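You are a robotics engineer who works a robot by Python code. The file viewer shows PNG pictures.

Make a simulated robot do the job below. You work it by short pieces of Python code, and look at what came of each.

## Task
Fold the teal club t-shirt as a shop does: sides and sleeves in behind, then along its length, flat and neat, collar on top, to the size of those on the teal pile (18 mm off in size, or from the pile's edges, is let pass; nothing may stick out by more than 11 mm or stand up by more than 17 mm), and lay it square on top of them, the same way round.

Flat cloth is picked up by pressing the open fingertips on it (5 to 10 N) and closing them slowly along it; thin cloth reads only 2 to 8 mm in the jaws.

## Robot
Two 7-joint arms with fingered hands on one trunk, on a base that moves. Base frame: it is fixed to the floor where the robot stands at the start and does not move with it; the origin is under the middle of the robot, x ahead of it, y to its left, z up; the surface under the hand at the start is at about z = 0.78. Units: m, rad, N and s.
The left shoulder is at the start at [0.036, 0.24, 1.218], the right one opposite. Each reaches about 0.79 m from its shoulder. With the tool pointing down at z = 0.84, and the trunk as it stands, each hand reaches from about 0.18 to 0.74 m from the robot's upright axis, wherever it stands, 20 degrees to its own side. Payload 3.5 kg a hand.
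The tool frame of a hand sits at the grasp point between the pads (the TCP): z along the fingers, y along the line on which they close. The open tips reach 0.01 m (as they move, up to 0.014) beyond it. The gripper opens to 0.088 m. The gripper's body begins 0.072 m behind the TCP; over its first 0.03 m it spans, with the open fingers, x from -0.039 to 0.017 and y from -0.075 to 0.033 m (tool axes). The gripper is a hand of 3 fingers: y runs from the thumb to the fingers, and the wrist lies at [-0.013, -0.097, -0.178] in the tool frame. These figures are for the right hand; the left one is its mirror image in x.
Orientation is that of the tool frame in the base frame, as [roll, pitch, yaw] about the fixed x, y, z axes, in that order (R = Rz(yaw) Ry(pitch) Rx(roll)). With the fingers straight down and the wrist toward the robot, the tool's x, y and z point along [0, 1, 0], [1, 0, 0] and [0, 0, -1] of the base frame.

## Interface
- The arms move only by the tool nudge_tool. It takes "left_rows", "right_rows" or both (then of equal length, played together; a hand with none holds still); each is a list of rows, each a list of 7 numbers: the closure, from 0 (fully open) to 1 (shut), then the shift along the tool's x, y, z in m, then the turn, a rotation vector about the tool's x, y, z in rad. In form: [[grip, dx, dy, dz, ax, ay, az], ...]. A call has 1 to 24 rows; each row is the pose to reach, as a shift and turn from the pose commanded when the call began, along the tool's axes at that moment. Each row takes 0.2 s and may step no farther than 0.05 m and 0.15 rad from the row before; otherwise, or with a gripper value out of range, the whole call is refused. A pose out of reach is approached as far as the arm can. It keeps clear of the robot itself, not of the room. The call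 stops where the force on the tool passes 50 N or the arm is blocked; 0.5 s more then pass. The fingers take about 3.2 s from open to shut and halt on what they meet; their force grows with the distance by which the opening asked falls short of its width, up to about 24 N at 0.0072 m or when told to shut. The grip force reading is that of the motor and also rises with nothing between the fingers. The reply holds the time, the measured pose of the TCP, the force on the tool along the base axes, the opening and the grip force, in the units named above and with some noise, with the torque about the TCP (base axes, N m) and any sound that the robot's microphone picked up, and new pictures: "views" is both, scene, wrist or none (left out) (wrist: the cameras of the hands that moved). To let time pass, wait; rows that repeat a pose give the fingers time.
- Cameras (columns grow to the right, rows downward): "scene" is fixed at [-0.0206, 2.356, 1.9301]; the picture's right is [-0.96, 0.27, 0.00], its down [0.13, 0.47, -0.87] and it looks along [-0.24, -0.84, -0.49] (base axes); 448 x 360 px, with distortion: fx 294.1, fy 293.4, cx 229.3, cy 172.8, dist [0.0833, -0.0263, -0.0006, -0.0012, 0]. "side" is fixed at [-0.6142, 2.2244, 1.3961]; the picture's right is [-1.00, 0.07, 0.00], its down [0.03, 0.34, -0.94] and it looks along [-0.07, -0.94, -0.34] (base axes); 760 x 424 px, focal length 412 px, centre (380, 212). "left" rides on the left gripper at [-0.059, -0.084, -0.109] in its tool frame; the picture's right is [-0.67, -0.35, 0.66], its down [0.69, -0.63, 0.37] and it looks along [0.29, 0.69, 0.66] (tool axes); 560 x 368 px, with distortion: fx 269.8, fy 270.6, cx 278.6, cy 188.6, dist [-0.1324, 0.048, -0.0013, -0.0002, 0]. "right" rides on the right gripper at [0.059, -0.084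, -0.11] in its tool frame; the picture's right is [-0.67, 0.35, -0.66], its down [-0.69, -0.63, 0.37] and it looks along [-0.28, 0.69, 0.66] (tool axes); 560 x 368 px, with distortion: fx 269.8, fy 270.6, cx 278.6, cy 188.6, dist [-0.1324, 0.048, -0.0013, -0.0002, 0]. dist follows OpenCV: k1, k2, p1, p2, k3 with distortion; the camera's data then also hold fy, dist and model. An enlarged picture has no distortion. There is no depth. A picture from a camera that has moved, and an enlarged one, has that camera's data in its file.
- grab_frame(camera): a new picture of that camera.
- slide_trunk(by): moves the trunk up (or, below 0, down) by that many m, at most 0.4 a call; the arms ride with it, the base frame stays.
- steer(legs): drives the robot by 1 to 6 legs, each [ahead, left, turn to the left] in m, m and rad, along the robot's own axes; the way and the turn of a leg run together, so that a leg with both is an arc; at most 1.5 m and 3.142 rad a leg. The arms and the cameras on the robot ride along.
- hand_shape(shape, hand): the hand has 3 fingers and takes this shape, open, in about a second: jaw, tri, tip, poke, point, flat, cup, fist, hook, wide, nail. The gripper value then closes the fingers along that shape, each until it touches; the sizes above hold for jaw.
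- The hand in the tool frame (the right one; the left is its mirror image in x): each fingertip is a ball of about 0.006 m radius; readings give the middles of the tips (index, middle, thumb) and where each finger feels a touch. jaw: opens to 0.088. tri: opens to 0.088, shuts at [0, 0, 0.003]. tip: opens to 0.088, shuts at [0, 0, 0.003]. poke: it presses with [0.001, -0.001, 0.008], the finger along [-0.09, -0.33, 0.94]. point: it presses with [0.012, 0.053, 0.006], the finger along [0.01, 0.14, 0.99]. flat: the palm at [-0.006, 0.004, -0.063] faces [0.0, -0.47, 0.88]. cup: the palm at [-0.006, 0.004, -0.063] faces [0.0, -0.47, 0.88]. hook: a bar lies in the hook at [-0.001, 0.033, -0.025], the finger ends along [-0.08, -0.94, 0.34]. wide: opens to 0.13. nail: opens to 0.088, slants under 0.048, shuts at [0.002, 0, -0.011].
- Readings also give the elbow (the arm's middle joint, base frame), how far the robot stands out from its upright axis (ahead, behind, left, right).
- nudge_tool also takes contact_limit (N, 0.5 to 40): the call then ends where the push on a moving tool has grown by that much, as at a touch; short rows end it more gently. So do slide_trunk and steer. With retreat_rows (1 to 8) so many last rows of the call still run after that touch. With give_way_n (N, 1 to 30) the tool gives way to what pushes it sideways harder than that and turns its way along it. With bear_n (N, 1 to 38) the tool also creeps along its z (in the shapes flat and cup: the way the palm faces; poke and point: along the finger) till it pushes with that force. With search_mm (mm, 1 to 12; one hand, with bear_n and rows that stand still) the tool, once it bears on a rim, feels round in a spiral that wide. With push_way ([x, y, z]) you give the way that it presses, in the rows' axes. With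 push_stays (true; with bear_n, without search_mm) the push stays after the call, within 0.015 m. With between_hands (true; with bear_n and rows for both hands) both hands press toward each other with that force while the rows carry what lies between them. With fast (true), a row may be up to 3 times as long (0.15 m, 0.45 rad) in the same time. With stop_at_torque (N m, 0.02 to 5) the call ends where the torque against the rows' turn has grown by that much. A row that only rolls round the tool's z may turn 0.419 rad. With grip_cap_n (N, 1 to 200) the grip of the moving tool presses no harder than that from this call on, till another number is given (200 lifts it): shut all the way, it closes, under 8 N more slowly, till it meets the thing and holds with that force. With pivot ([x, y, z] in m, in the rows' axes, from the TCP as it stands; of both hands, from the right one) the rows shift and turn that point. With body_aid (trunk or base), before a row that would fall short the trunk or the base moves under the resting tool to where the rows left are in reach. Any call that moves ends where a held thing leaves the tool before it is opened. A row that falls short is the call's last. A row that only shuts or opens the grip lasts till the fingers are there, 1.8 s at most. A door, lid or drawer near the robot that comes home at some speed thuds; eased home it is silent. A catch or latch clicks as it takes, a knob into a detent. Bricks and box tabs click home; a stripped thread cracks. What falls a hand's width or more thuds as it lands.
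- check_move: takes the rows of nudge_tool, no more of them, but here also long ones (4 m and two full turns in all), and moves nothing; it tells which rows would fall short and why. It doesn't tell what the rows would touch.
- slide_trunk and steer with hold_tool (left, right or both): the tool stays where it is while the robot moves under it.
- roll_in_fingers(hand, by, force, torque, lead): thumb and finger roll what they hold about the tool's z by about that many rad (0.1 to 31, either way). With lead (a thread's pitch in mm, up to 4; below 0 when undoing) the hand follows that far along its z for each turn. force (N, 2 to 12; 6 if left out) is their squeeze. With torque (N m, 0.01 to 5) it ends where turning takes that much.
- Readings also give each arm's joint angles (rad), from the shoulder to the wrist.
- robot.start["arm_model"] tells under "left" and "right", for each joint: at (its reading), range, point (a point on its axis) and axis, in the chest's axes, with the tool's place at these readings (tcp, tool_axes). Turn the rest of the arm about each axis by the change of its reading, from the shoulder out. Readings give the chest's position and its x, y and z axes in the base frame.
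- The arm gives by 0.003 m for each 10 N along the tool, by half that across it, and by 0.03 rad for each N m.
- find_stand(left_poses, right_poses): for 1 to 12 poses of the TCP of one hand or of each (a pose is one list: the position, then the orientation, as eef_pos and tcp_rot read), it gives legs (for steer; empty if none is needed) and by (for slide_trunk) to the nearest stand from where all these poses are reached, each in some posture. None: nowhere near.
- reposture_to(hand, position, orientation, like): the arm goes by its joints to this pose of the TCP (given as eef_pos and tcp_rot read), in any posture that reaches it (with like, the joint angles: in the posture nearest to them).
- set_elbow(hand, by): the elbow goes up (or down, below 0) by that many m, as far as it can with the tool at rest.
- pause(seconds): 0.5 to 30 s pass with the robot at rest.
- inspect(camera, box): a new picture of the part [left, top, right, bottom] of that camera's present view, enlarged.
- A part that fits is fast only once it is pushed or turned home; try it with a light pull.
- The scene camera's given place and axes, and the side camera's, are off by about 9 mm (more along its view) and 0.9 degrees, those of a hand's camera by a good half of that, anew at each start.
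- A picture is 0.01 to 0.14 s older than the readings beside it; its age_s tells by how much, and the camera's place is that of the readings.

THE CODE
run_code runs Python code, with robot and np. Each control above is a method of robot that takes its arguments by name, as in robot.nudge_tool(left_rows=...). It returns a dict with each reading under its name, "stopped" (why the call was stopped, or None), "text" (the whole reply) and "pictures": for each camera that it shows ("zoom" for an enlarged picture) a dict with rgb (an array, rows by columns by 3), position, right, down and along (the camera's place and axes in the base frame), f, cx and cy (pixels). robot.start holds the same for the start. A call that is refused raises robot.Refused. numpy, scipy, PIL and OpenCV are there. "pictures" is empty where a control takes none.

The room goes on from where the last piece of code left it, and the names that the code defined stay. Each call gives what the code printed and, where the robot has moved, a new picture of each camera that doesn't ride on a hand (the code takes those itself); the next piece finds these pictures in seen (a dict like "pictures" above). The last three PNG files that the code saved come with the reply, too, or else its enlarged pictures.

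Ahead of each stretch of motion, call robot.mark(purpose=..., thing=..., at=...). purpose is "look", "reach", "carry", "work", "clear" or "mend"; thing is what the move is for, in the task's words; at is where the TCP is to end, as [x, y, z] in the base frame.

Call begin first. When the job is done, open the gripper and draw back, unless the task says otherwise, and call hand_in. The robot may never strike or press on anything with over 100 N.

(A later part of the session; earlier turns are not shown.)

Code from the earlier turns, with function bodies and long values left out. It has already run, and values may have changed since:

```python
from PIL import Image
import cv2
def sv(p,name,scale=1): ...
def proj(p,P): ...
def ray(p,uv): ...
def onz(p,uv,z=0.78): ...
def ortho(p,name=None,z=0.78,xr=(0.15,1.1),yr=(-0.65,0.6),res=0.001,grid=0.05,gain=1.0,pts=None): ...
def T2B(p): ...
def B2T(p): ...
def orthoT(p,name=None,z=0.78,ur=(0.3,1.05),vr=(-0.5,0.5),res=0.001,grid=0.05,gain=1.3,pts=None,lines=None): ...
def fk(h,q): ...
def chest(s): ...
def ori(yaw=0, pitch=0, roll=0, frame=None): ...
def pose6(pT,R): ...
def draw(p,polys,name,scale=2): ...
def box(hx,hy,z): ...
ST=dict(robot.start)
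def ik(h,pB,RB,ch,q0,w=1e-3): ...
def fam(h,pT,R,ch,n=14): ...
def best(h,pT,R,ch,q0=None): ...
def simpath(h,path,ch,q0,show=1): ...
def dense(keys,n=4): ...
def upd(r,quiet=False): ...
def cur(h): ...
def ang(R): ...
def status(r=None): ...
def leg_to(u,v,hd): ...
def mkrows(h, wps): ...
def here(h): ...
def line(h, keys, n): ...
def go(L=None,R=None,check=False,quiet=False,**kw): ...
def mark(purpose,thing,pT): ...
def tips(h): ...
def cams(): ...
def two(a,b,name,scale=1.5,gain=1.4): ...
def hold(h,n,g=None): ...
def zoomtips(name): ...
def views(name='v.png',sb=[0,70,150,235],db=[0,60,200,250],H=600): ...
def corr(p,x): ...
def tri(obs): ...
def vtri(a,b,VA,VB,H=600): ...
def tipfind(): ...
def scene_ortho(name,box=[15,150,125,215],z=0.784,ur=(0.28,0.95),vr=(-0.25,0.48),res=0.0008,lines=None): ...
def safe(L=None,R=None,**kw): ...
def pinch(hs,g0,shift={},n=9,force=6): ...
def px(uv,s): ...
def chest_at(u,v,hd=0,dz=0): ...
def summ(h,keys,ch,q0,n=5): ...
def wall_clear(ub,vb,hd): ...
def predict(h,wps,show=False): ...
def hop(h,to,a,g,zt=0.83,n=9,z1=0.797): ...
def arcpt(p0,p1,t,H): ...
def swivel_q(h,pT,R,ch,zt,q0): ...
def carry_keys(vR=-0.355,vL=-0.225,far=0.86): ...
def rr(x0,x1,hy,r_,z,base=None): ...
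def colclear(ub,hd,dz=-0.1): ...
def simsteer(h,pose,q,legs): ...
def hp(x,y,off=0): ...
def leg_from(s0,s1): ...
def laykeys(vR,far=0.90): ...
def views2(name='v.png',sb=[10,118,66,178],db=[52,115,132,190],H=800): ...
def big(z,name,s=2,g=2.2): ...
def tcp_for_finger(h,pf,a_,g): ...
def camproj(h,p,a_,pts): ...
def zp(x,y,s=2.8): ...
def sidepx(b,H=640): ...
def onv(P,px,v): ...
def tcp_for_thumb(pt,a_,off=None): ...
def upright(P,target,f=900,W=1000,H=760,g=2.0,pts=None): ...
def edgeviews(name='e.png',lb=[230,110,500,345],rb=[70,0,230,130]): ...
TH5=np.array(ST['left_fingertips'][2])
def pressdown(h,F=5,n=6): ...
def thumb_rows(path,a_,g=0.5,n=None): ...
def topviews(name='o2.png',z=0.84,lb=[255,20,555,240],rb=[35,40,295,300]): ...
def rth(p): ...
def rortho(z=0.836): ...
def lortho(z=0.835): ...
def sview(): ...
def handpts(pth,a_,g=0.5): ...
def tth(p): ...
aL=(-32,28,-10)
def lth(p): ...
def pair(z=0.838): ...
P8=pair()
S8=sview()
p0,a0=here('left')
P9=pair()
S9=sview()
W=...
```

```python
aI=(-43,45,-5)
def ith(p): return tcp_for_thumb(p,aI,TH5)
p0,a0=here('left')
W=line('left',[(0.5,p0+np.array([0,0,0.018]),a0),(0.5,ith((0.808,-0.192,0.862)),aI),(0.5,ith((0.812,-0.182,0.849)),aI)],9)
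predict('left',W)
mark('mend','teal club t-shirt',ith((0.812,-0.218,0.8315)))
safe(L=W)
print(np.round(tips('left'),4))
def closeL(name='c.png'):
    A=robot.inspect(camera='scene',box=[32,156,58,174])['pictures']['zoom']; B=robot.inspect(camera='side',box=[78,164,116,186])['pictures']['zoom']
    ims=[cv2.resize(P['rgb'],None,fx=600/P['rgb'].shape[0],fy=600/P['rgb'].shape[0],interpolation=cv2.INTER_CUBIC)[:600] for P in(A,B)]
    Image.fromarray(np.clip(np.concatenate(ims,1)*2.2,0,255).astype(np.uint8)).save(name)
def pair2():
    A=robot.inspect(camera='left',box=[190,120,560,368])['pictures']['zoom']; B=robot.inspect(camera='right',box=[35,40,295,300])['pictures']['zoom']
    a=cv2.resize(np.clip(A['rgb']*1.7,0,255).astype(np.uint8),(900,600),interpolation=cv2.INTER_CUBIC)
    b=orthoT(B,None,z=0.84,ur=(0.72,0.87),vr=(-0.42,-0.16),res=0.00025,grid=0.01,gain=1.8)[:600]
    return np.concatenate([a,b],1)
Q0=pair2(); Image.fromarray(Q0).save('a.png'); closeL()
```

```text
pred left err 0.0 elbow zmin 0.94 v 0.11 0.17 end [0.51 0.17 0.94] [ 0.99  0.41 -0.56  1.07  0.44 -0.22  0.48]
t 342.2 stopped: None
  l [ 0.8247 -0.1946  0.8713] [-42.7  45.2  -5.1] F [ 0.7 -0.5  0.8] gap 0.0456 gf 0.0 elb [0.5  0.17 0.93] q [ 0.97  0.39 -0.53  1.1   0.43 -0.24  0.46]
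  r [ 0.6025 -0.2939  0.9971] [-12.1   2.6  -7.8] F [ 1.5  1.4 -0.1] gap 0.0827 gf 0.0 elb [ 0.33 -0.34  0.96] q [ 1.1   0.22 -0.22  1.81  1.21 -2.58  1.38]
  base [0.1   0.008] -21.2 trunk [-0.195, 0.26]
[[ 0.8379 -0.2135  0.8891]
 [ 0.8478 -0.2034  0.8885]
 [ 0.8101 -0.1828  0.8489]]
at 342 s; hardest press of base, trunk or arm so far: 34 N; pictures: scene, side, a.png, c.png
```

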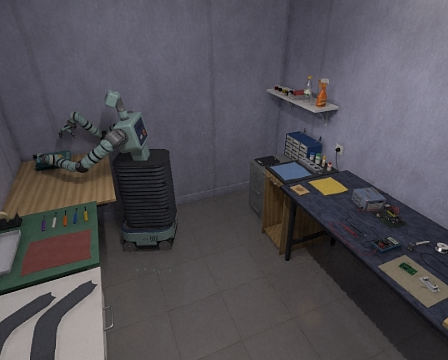

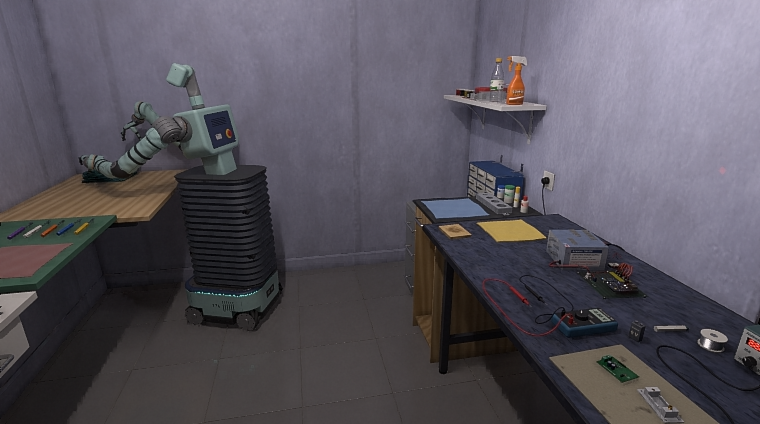

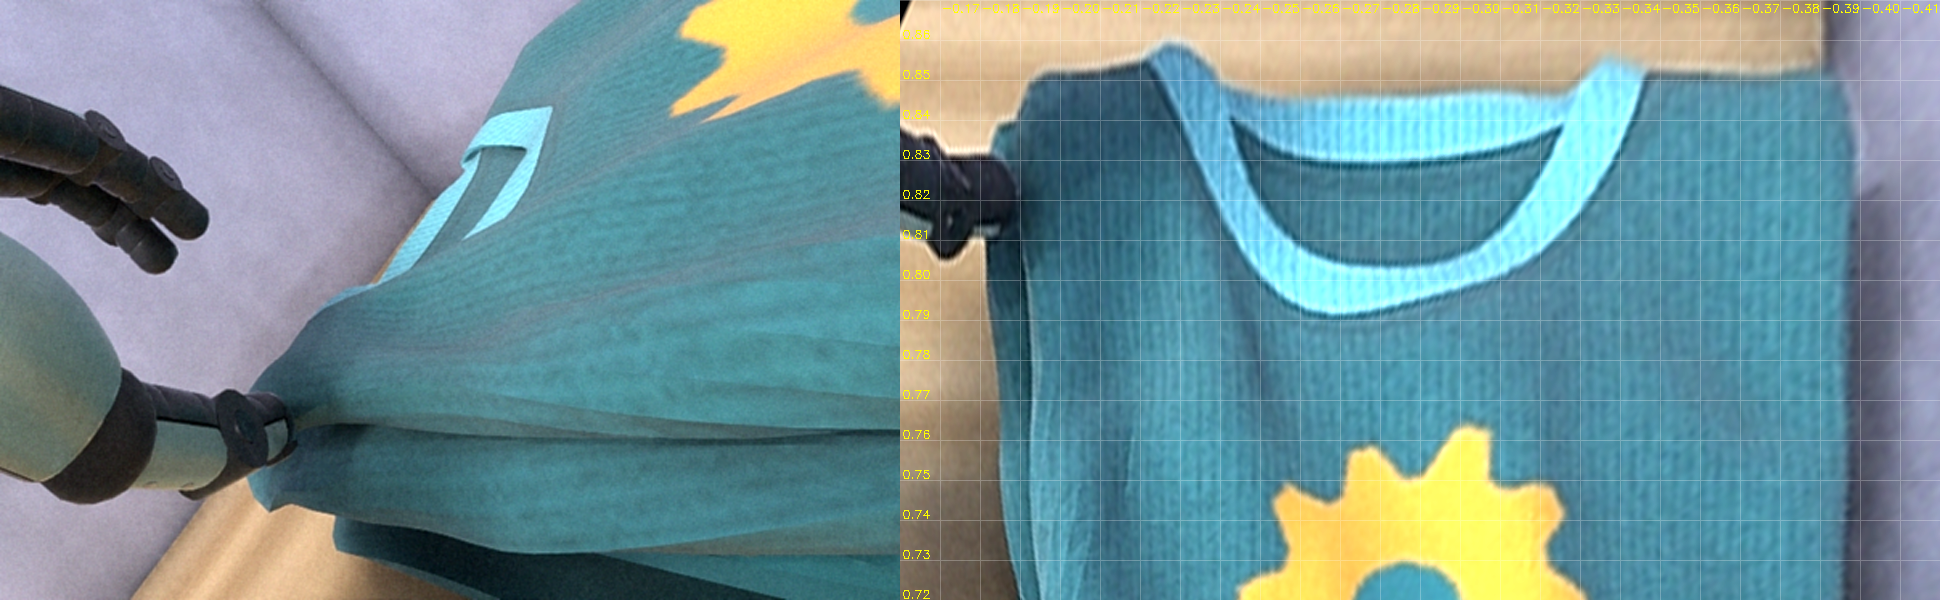

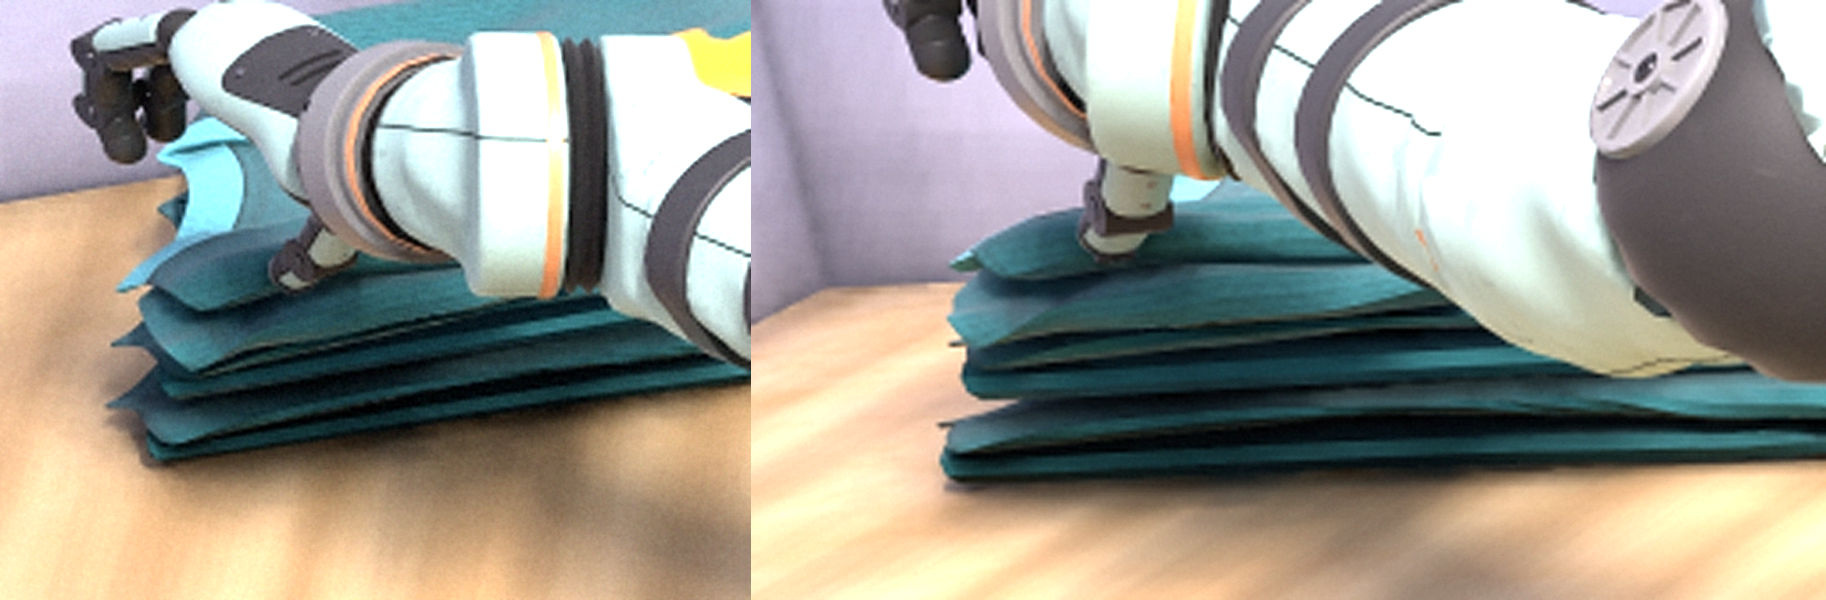

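```python
th=tips('left')[2]; p0,a0=here('left'); off=p0-th
path=[(0.811,-0.184,0.843),(0.811,-0.187,0.839),(0.811,-0.191,0.8358),(0.811,-0.196,0.8335),(0.811,-0.201,0.832),(0.811,-0.205,0.8315),(0.811,-0.205,0.8315)]
W=[(0.5,np.array(p_)+off,a0) for p_ in path]
safe(L=W)
print(np.round(tips('left'),4))
Q1=pair2(); Image.fromarray(Q1).save('a.png'); closeL()
```

```text
t 343.8 stopped: None
  l [ 0.825  -0.2163  0.8542] [-42.8  45.1  -4.9] F [ 1.9 -0.5  1.4] gap 0.0442 gf 0.1 elb [0.5  0.14 0.94] q [ 1.01  0.31 -0.53  0.96  0.38 -0.16  0.43]
  r [ 0.6021 -0.2941  0.9972] [-12.1   2.6  -7.8] F [1.5 1.3 0. ] gap 0.0827 gf 0.0 elb [ 0.33 -0.34  0.96] q [ 1.1   0.22 -0.22  1.81  1.21 -2.58  1.37]
  base [0.1   0.008] -21.2 trunk [-0.195, 0.26]
[[ 0.8381 -0.2353  0.8719]
 [ 0.8481 -0.2251  0.8714]
 [ 0.8121 -0.2046  0.8338]]
at 344 s; hardest press of base, trunk or arm so far: 34 N; pictures: scene, side, a.png, c.png
```

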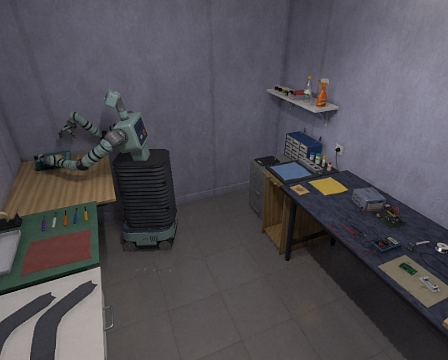

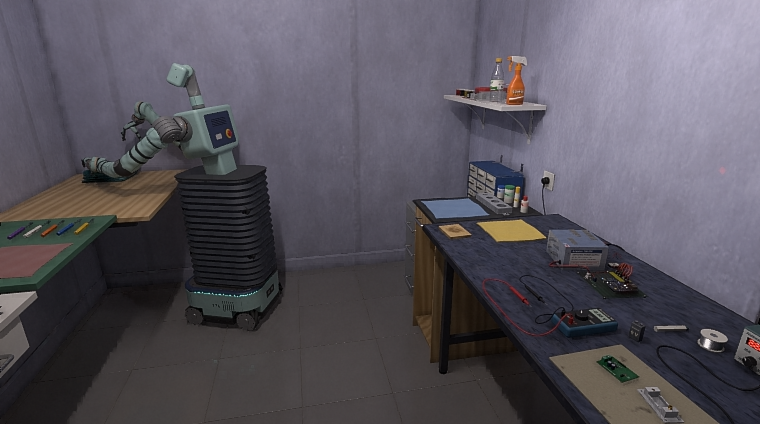

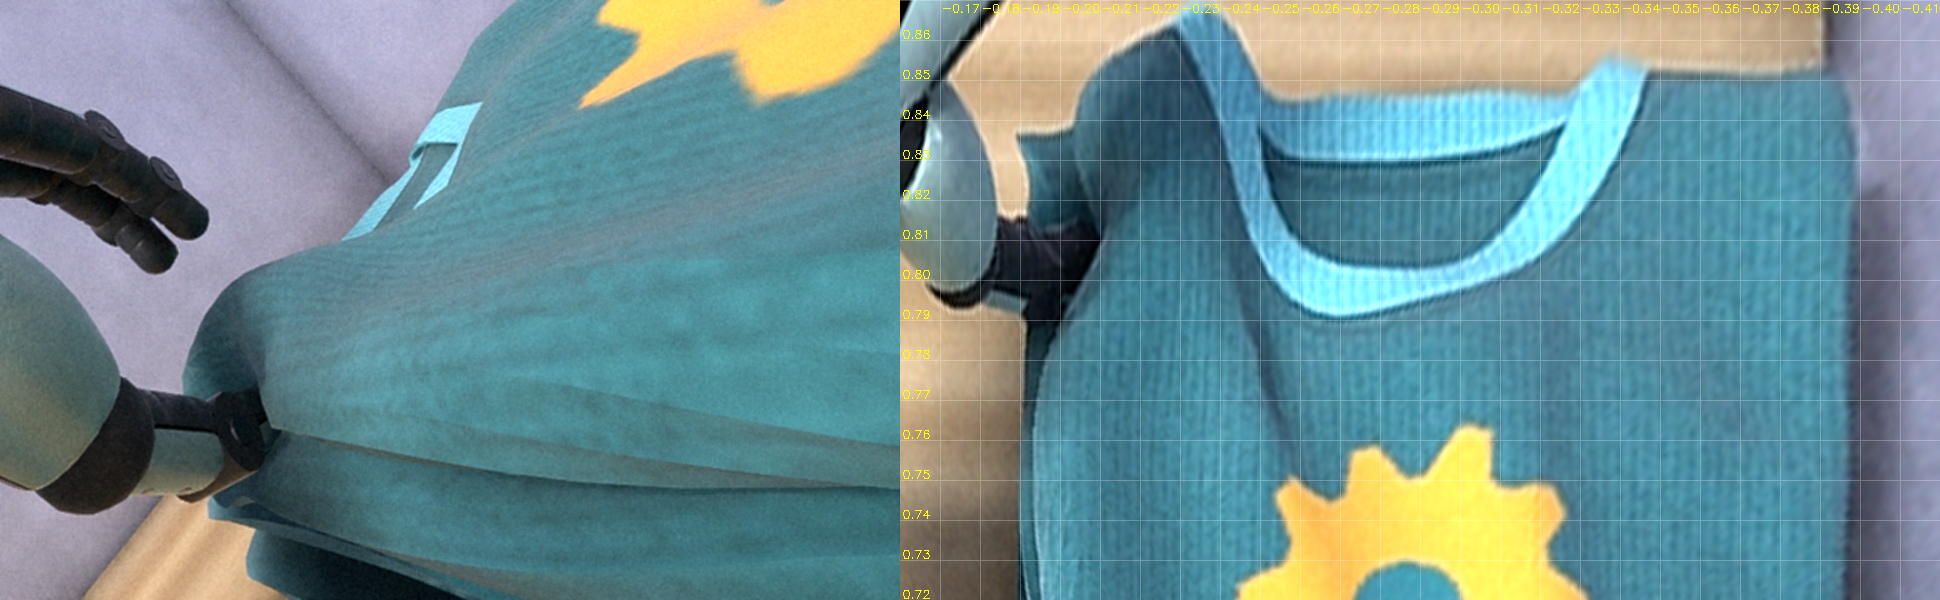

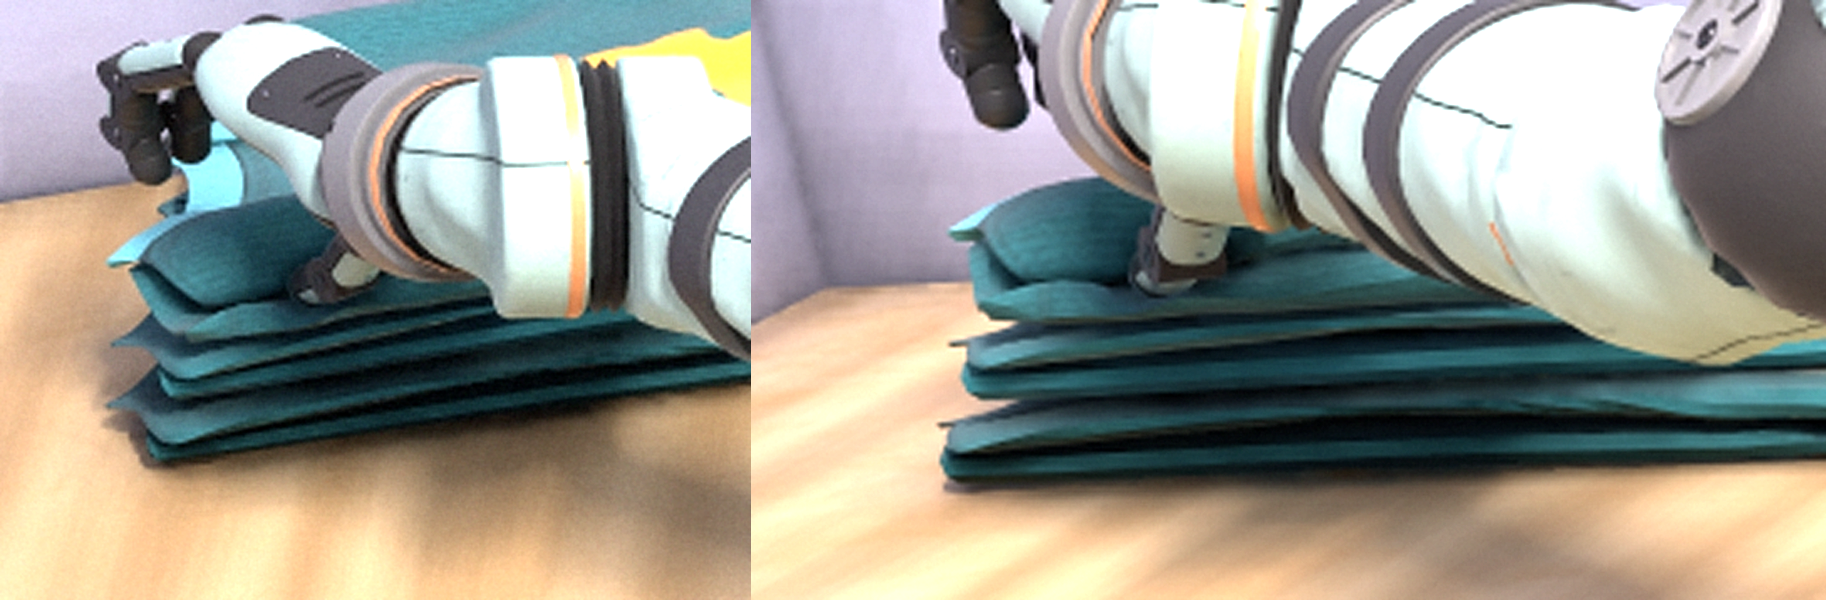

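```python
p0,a0=here('left')
W=[(0.5,p0+np.array([0,d,z_]),a0) for d,z_ in ((-0.002,-0.001),(-0.005,-0.0012),(-0.008,-0.0012),(-0.010,-0.0012),(-0.010,-0.0012))]
safe(L=W)
print(np.round(tips('left'),4))
Q2=pair2()
p0,a0=here('left')
W=[(0.5,p0+np.array([0,d,z_]),a0) for d,z_ in ((0,0.004),(0.003,0.007),(0.010,0.009),(0.019,0.011),(0.029,0.013),(0.039,0.016))]
safe(L=W)
print(np.round(tips('left'),4))
Q3=pair2(); Image.fromarray(np.concatenate([Q2,Q3],0)).save('a.png'); closeL()
```

```text
t 345.0 stopped: None
  l [ 0.8255 -0.2266  0.8541] [-42.8  45.1  -5.1] F [-0.7  2.8  2.8] gap 0.0442 gf 0.0 elb [0.5  0.13 0.94] q [ 1.04  0.29 -0.53  0.9   0.37 -0.14  0.42]
  r [ 0.6022 -0.294   0.9972] [-12.1   2.6  -7.8] F [1.4 1.5 0. ] gap 0.0827 gf 0.1 elb [ 0.33 -0.34  0.96] q [ 1.1   0.22 -0.22  1.8   1.21 -2.57  1.37]
  base [0.1   0.008] -21.2 trunk [-0.195, 0.26]
[[ 0.8387 -0.2456  0.8719]
 [ 0.8486 -0.2355  0.8713]
 [ 0.8124 -0.2135  0.8324]]
t 346.6 stopped: None
  l [ 0.8251 -0.1872  0.8687] [-42.7  45.2  -5. ] F [ 1.1 -0.6  0.7] gap 0.0446 gf 0.0 elb [0.5  0.18 0.93] q [ 0.96  0.41 -0.53  1.11  0.44 -0.24  0.46]
  r [ 0.6023 -0.2938  0.9973] [-12.1   2.6  -7.8] F [1.5 1.8 0.2] gap 0.0827 gf 0.1 elb [ 0.33 -0.34  0.96] q [ 1.1   0.22 -0.22  1.81  1.21 -2.58  1.37]
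  base [0.1   0.008] -21.2 trunk [-0.195, 0.26]
[[ 0.8383 -0.2061  0.8865]
 [ 0.8482 -0.196   0.886 ]
 [ 0.8114 -0.1745  0.8466]]
at 347 s; hardest press of base, trunk or arm so far: 34 N; pictures: scene, side, a.png, c.png
```

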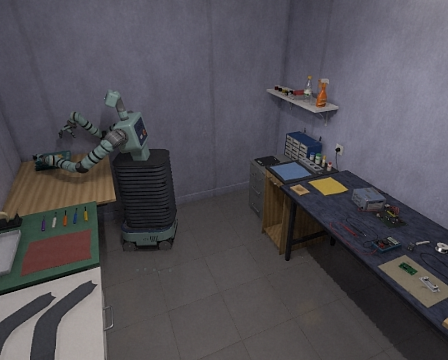

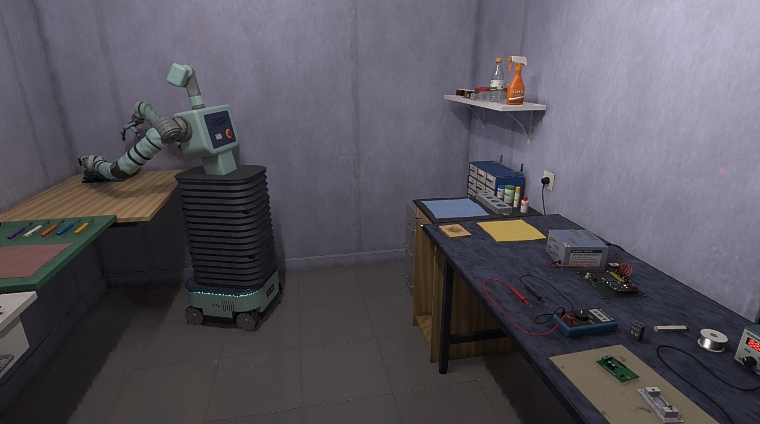

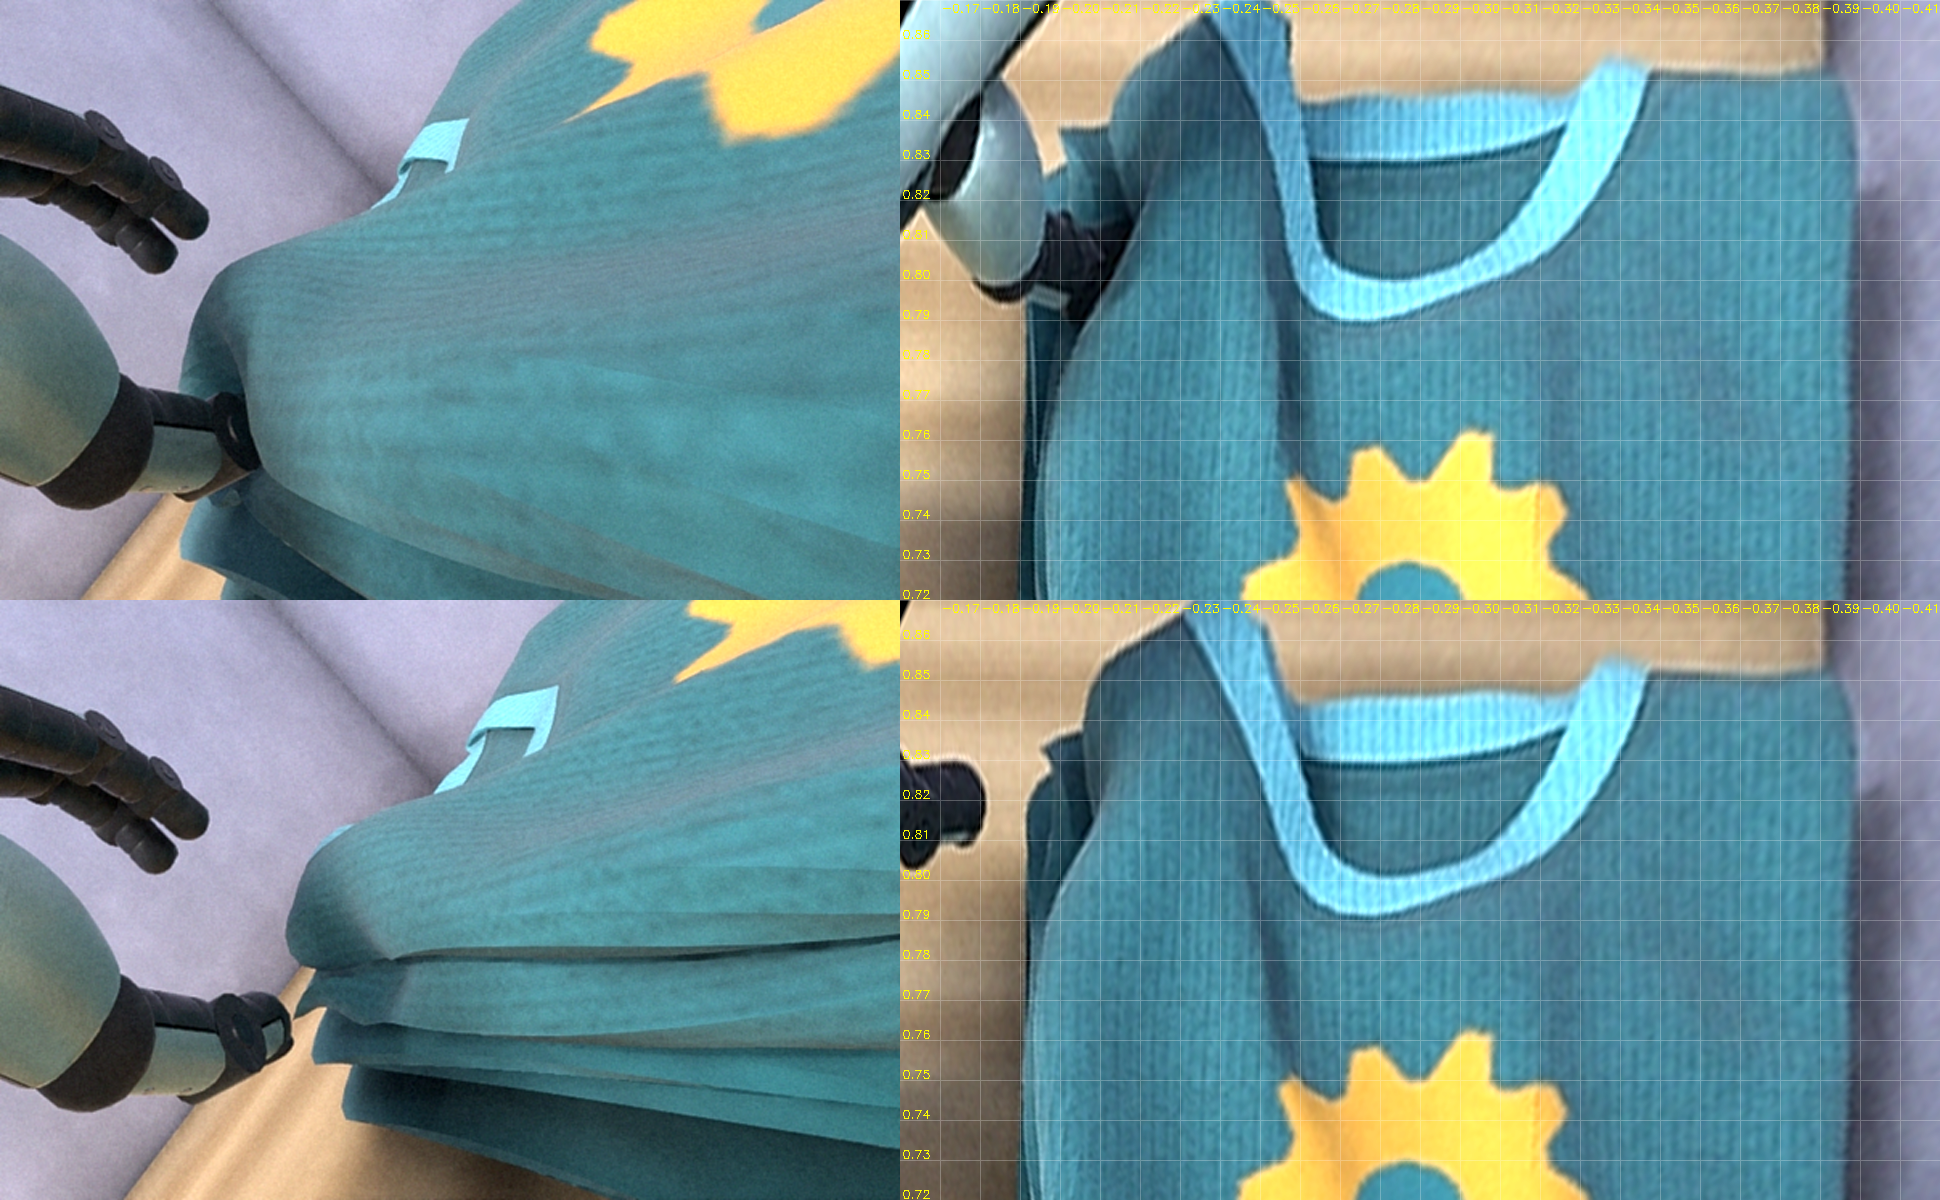

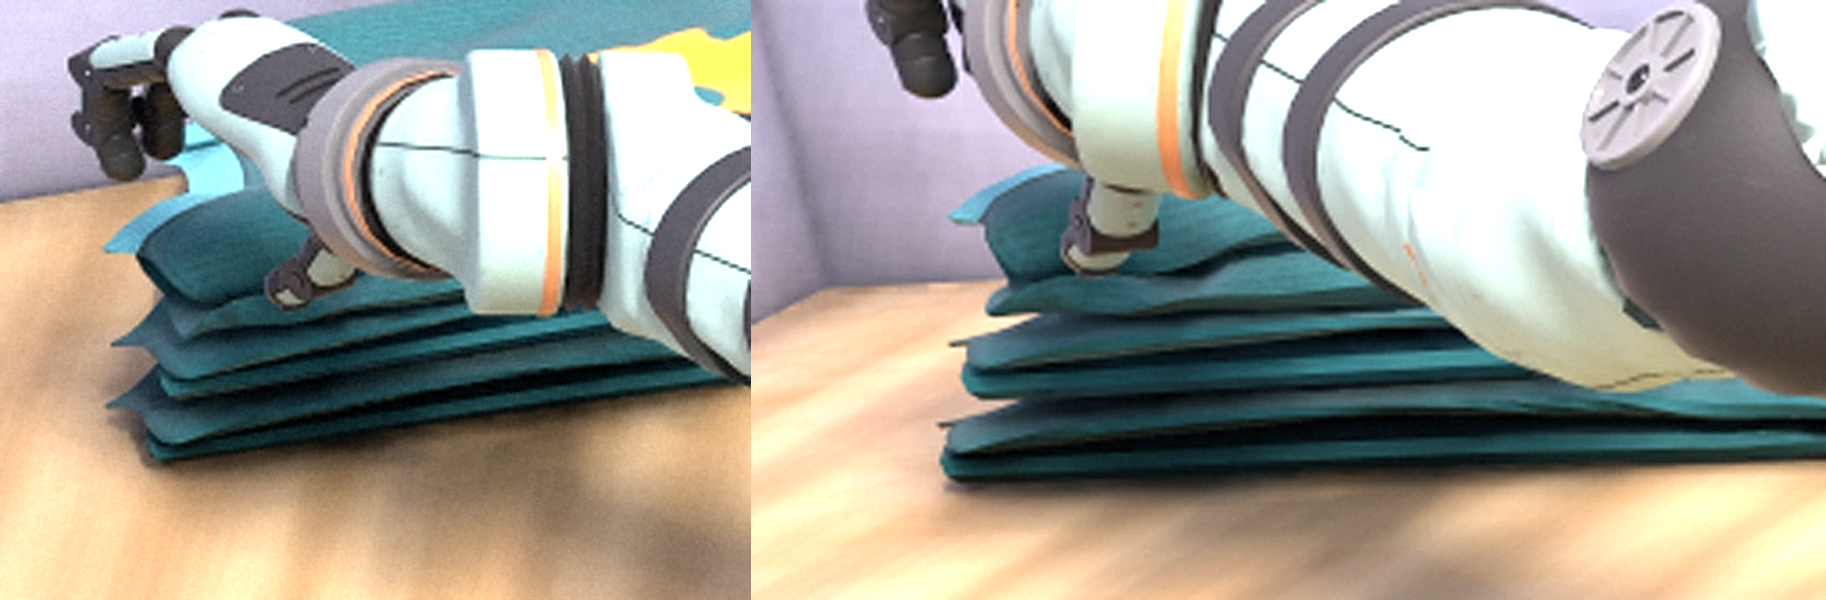

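```python
aP=(-40,37,-8)
def pth(p): return tcp_for_thumb(p,aP,TH5)
W=line('left',[(0.5,ith((0.814,-0.178,0.864)),aI),(0.5,pth((0.823,-0.205,0.878)),aP),(0.5,pth((0.827,-0.229,0.870)),aP),(0.5,pth((0.827,-0.229,0.856)),aP),(0.5,pth((0.827,-0.226,0.845)),aP),(0.5,pth((0.827,-0.222,0.8365)),aP)],12)
W+=[W[-1]]*2
predict('left',W)
mark('work','pat the left shoulder of the teal club t-shirt flat',W[-1][1])
safe(L=W)
print(np.round(tips('left'),4))
Q4=pair2(); Image.fromarray(Q4).save('a.png'); closeL()
```

```text
pred left err 0.0 elbow zmin 0.94 v 0.11 0.17 end [0.52 0.11 0.99] [ 1.23  0.32 -0.76  0.7   0.73 -0.19  0.4 ]
t 349.9 stopped: None
  l [ 0.8439 -0.2362  0.8573] [-40.2  37.   -7.9] F [ 0.7 -1.   1.2] gap 0.0442 gf 0.1 elb [0.52 0.11 0.99] q [ 1.23  0.32 -0.74  0.72  0.71 -0.21  0.41]
  r [ 0.6021 -0.2943  0.9971] [-12.1   2.6  -7.7] F [1.5 1.8 0.1] gap 0.0827 gf 0.1 elb [ 0.33 -0.34  0.96] q [ 1.1   0.22 -0.22  1.81  1.21 -2.58  1.38]
  base [0.1   0.008] -21.2 trunk [-0.195, 0.26]
[[ 0.8594 -0.2561  0.8719]
 [ 0.8691 -0.2458  0.8707]
 [ 0.8286 -0.2224  0.8388]]
at 350 s; hardest press of base, trunk or arm so far: 34 N; pictures: scene, side, a.png, c.png
```

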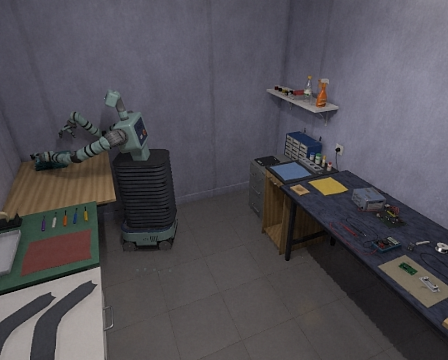

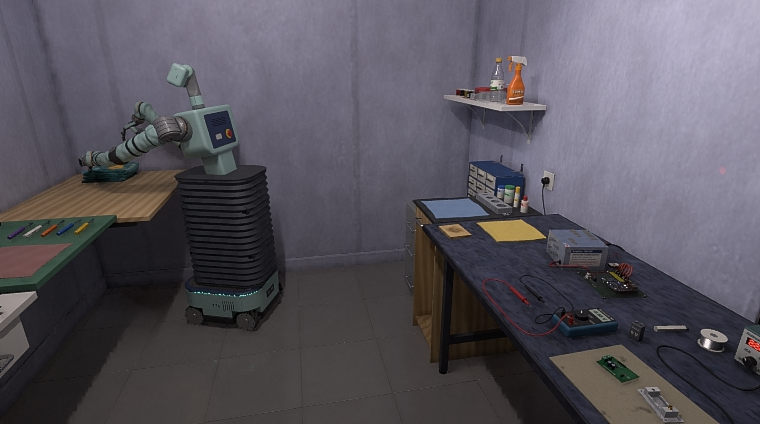

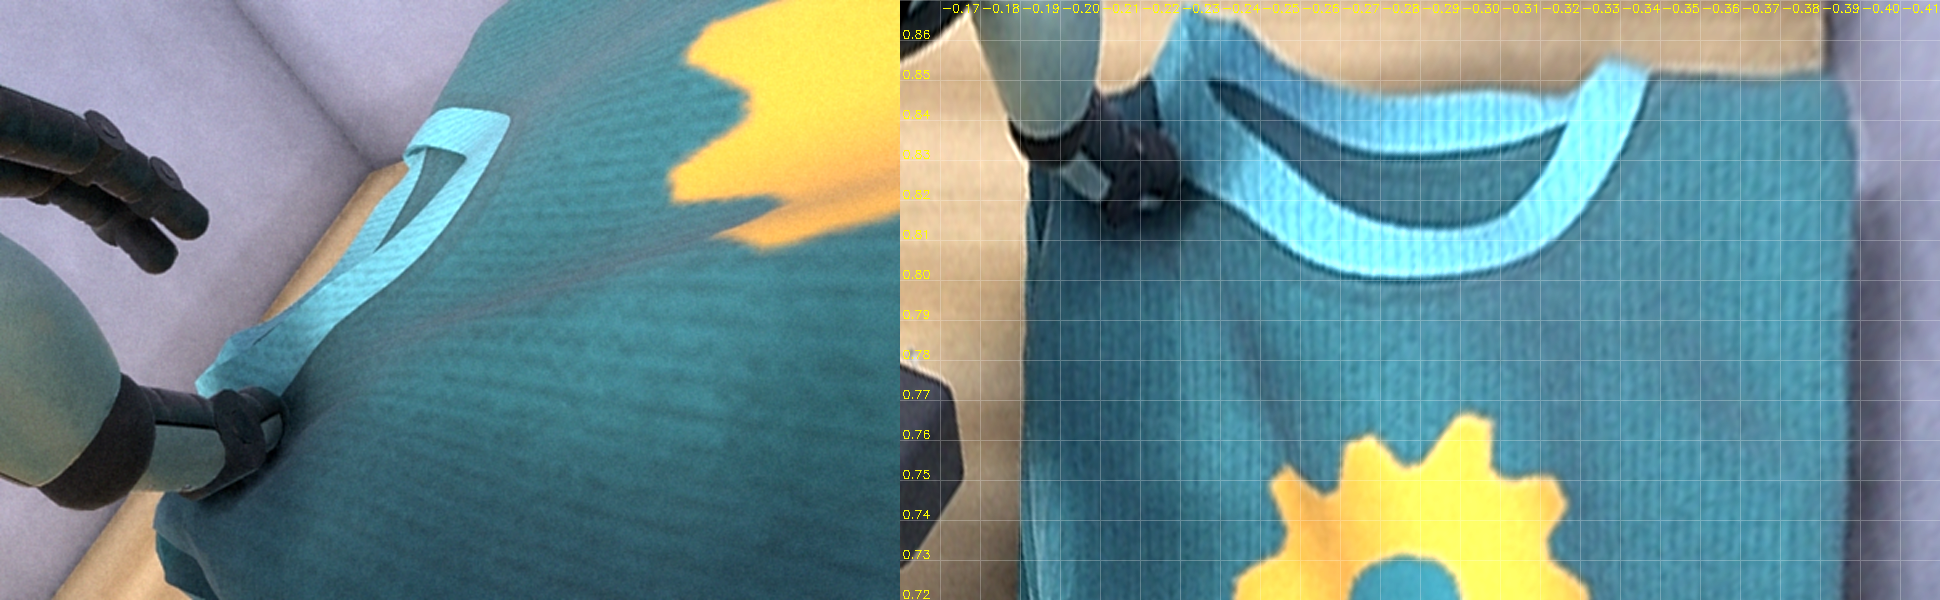

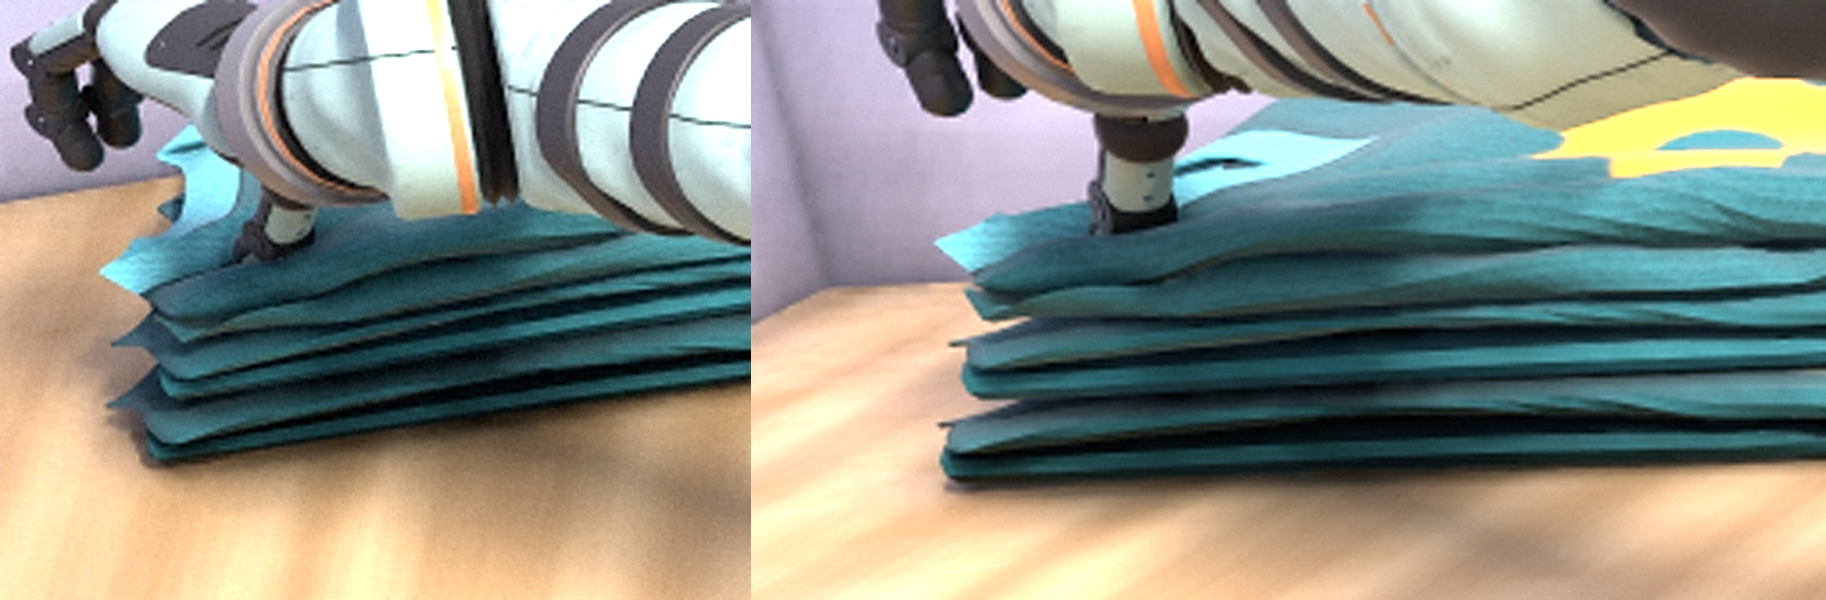

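```python
p0,a0=here('left')
W=[(0.5,p0+np.array([0,0,z_]),a0) for z_ in (-0.002,-0.004,-0.004,-0.004)]
safe(L=W)
print(np.round(tips('left'),4))
p0,a0=here('left')
PARKL=(np.array([0.68,-0.07,0.99]),(-27,-4,-12))
W=line('left',[(0.5,p0+np.array([0,0,0.012]),a0),(0.5,p0+np.array([-0.006,0.004,0.035]),a0),(0.25,(0.76,-0.16,0.955),(-34,18,-10)),(0.0,)+PARKL],15)
E=predict('left',W)
mark('clear','teal club t-shirt on the pile',PARKL[0])
safe(L=W)
ZL3,ZR3=topviews(); VA,VB=views2(H=640,sb=[30,143,78,178],db=[76,150,152,188])
```

```text
t 350.7 stopped: None
  l [ 0.8437 -0.2365  0.8554] [-40.3  37.   -7.8] F [-0.5  1.8  6.1] gap 0.0434 gf 0.1 elb [0.52 0.11 0.99] q [ 1.23  0.32 -0.76  0.7   0.72 -0.19  0.41]
  r [ 0.6016 -0.2939  0.9975] [-12.1   2.7  -7.7] F [1.5 1.8 0.1] gap 0.0827 gf 0.0 elb [ 0.33 -0.34  0.96] q [ 1.1   0.22 -0.22  1.8   1.21 -2.57  1.37]
  base [0.1   0.008] -21.2 trunk [-0.195, 0.26]
[[ 0.8591 -0.2564  0.87  ]
 [ 0.8689 -0.2461  0.8689]
 [ 0.8268 -0.2248  0.8365]]
  pred left err 0.0 elbow zmin 0.98 v 0.11 0.26 end [0.55 0.26 1.04] [ 1.16  0.83 -0.53  1.81  1.6  -1.89  1.5 ]
t 354.2 stopped: None
  l [ 0.6791 -0.0679  0.9874] [-27.2  -4.  -12. ] F [ 0.2 -0.6  0.7] gap 0.0802 gf 0.1 elb [0.55 0.25 1.02] q [ 1.13  0.8  -0.48  1.83  1.6  -1.96  1.52]
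  r [ 0.6023 -0.2935  0.9972] [-12.1   2.6  -7.8] F [ 1.   1.9 -0.1] gap 0.0827 gf 0.1 elb [ 0.33 -0.34  0.96] q [ 1.1   0.22 -0.22  1.8   1.21 -2.58  1.38]
  base [0.1   0.008] -21.2 trunk [-0.195, 0.26]
[ 0.596 -0.065  1.113] [ 0.531 -0.204  1.094]
(640, 1948, 3) (358, 448, 3) (424, 760, 3)
at 356 s; hardest press of base, trunk or arm so far: 34 N; pictures: scene, side, o2.png, v.png
```

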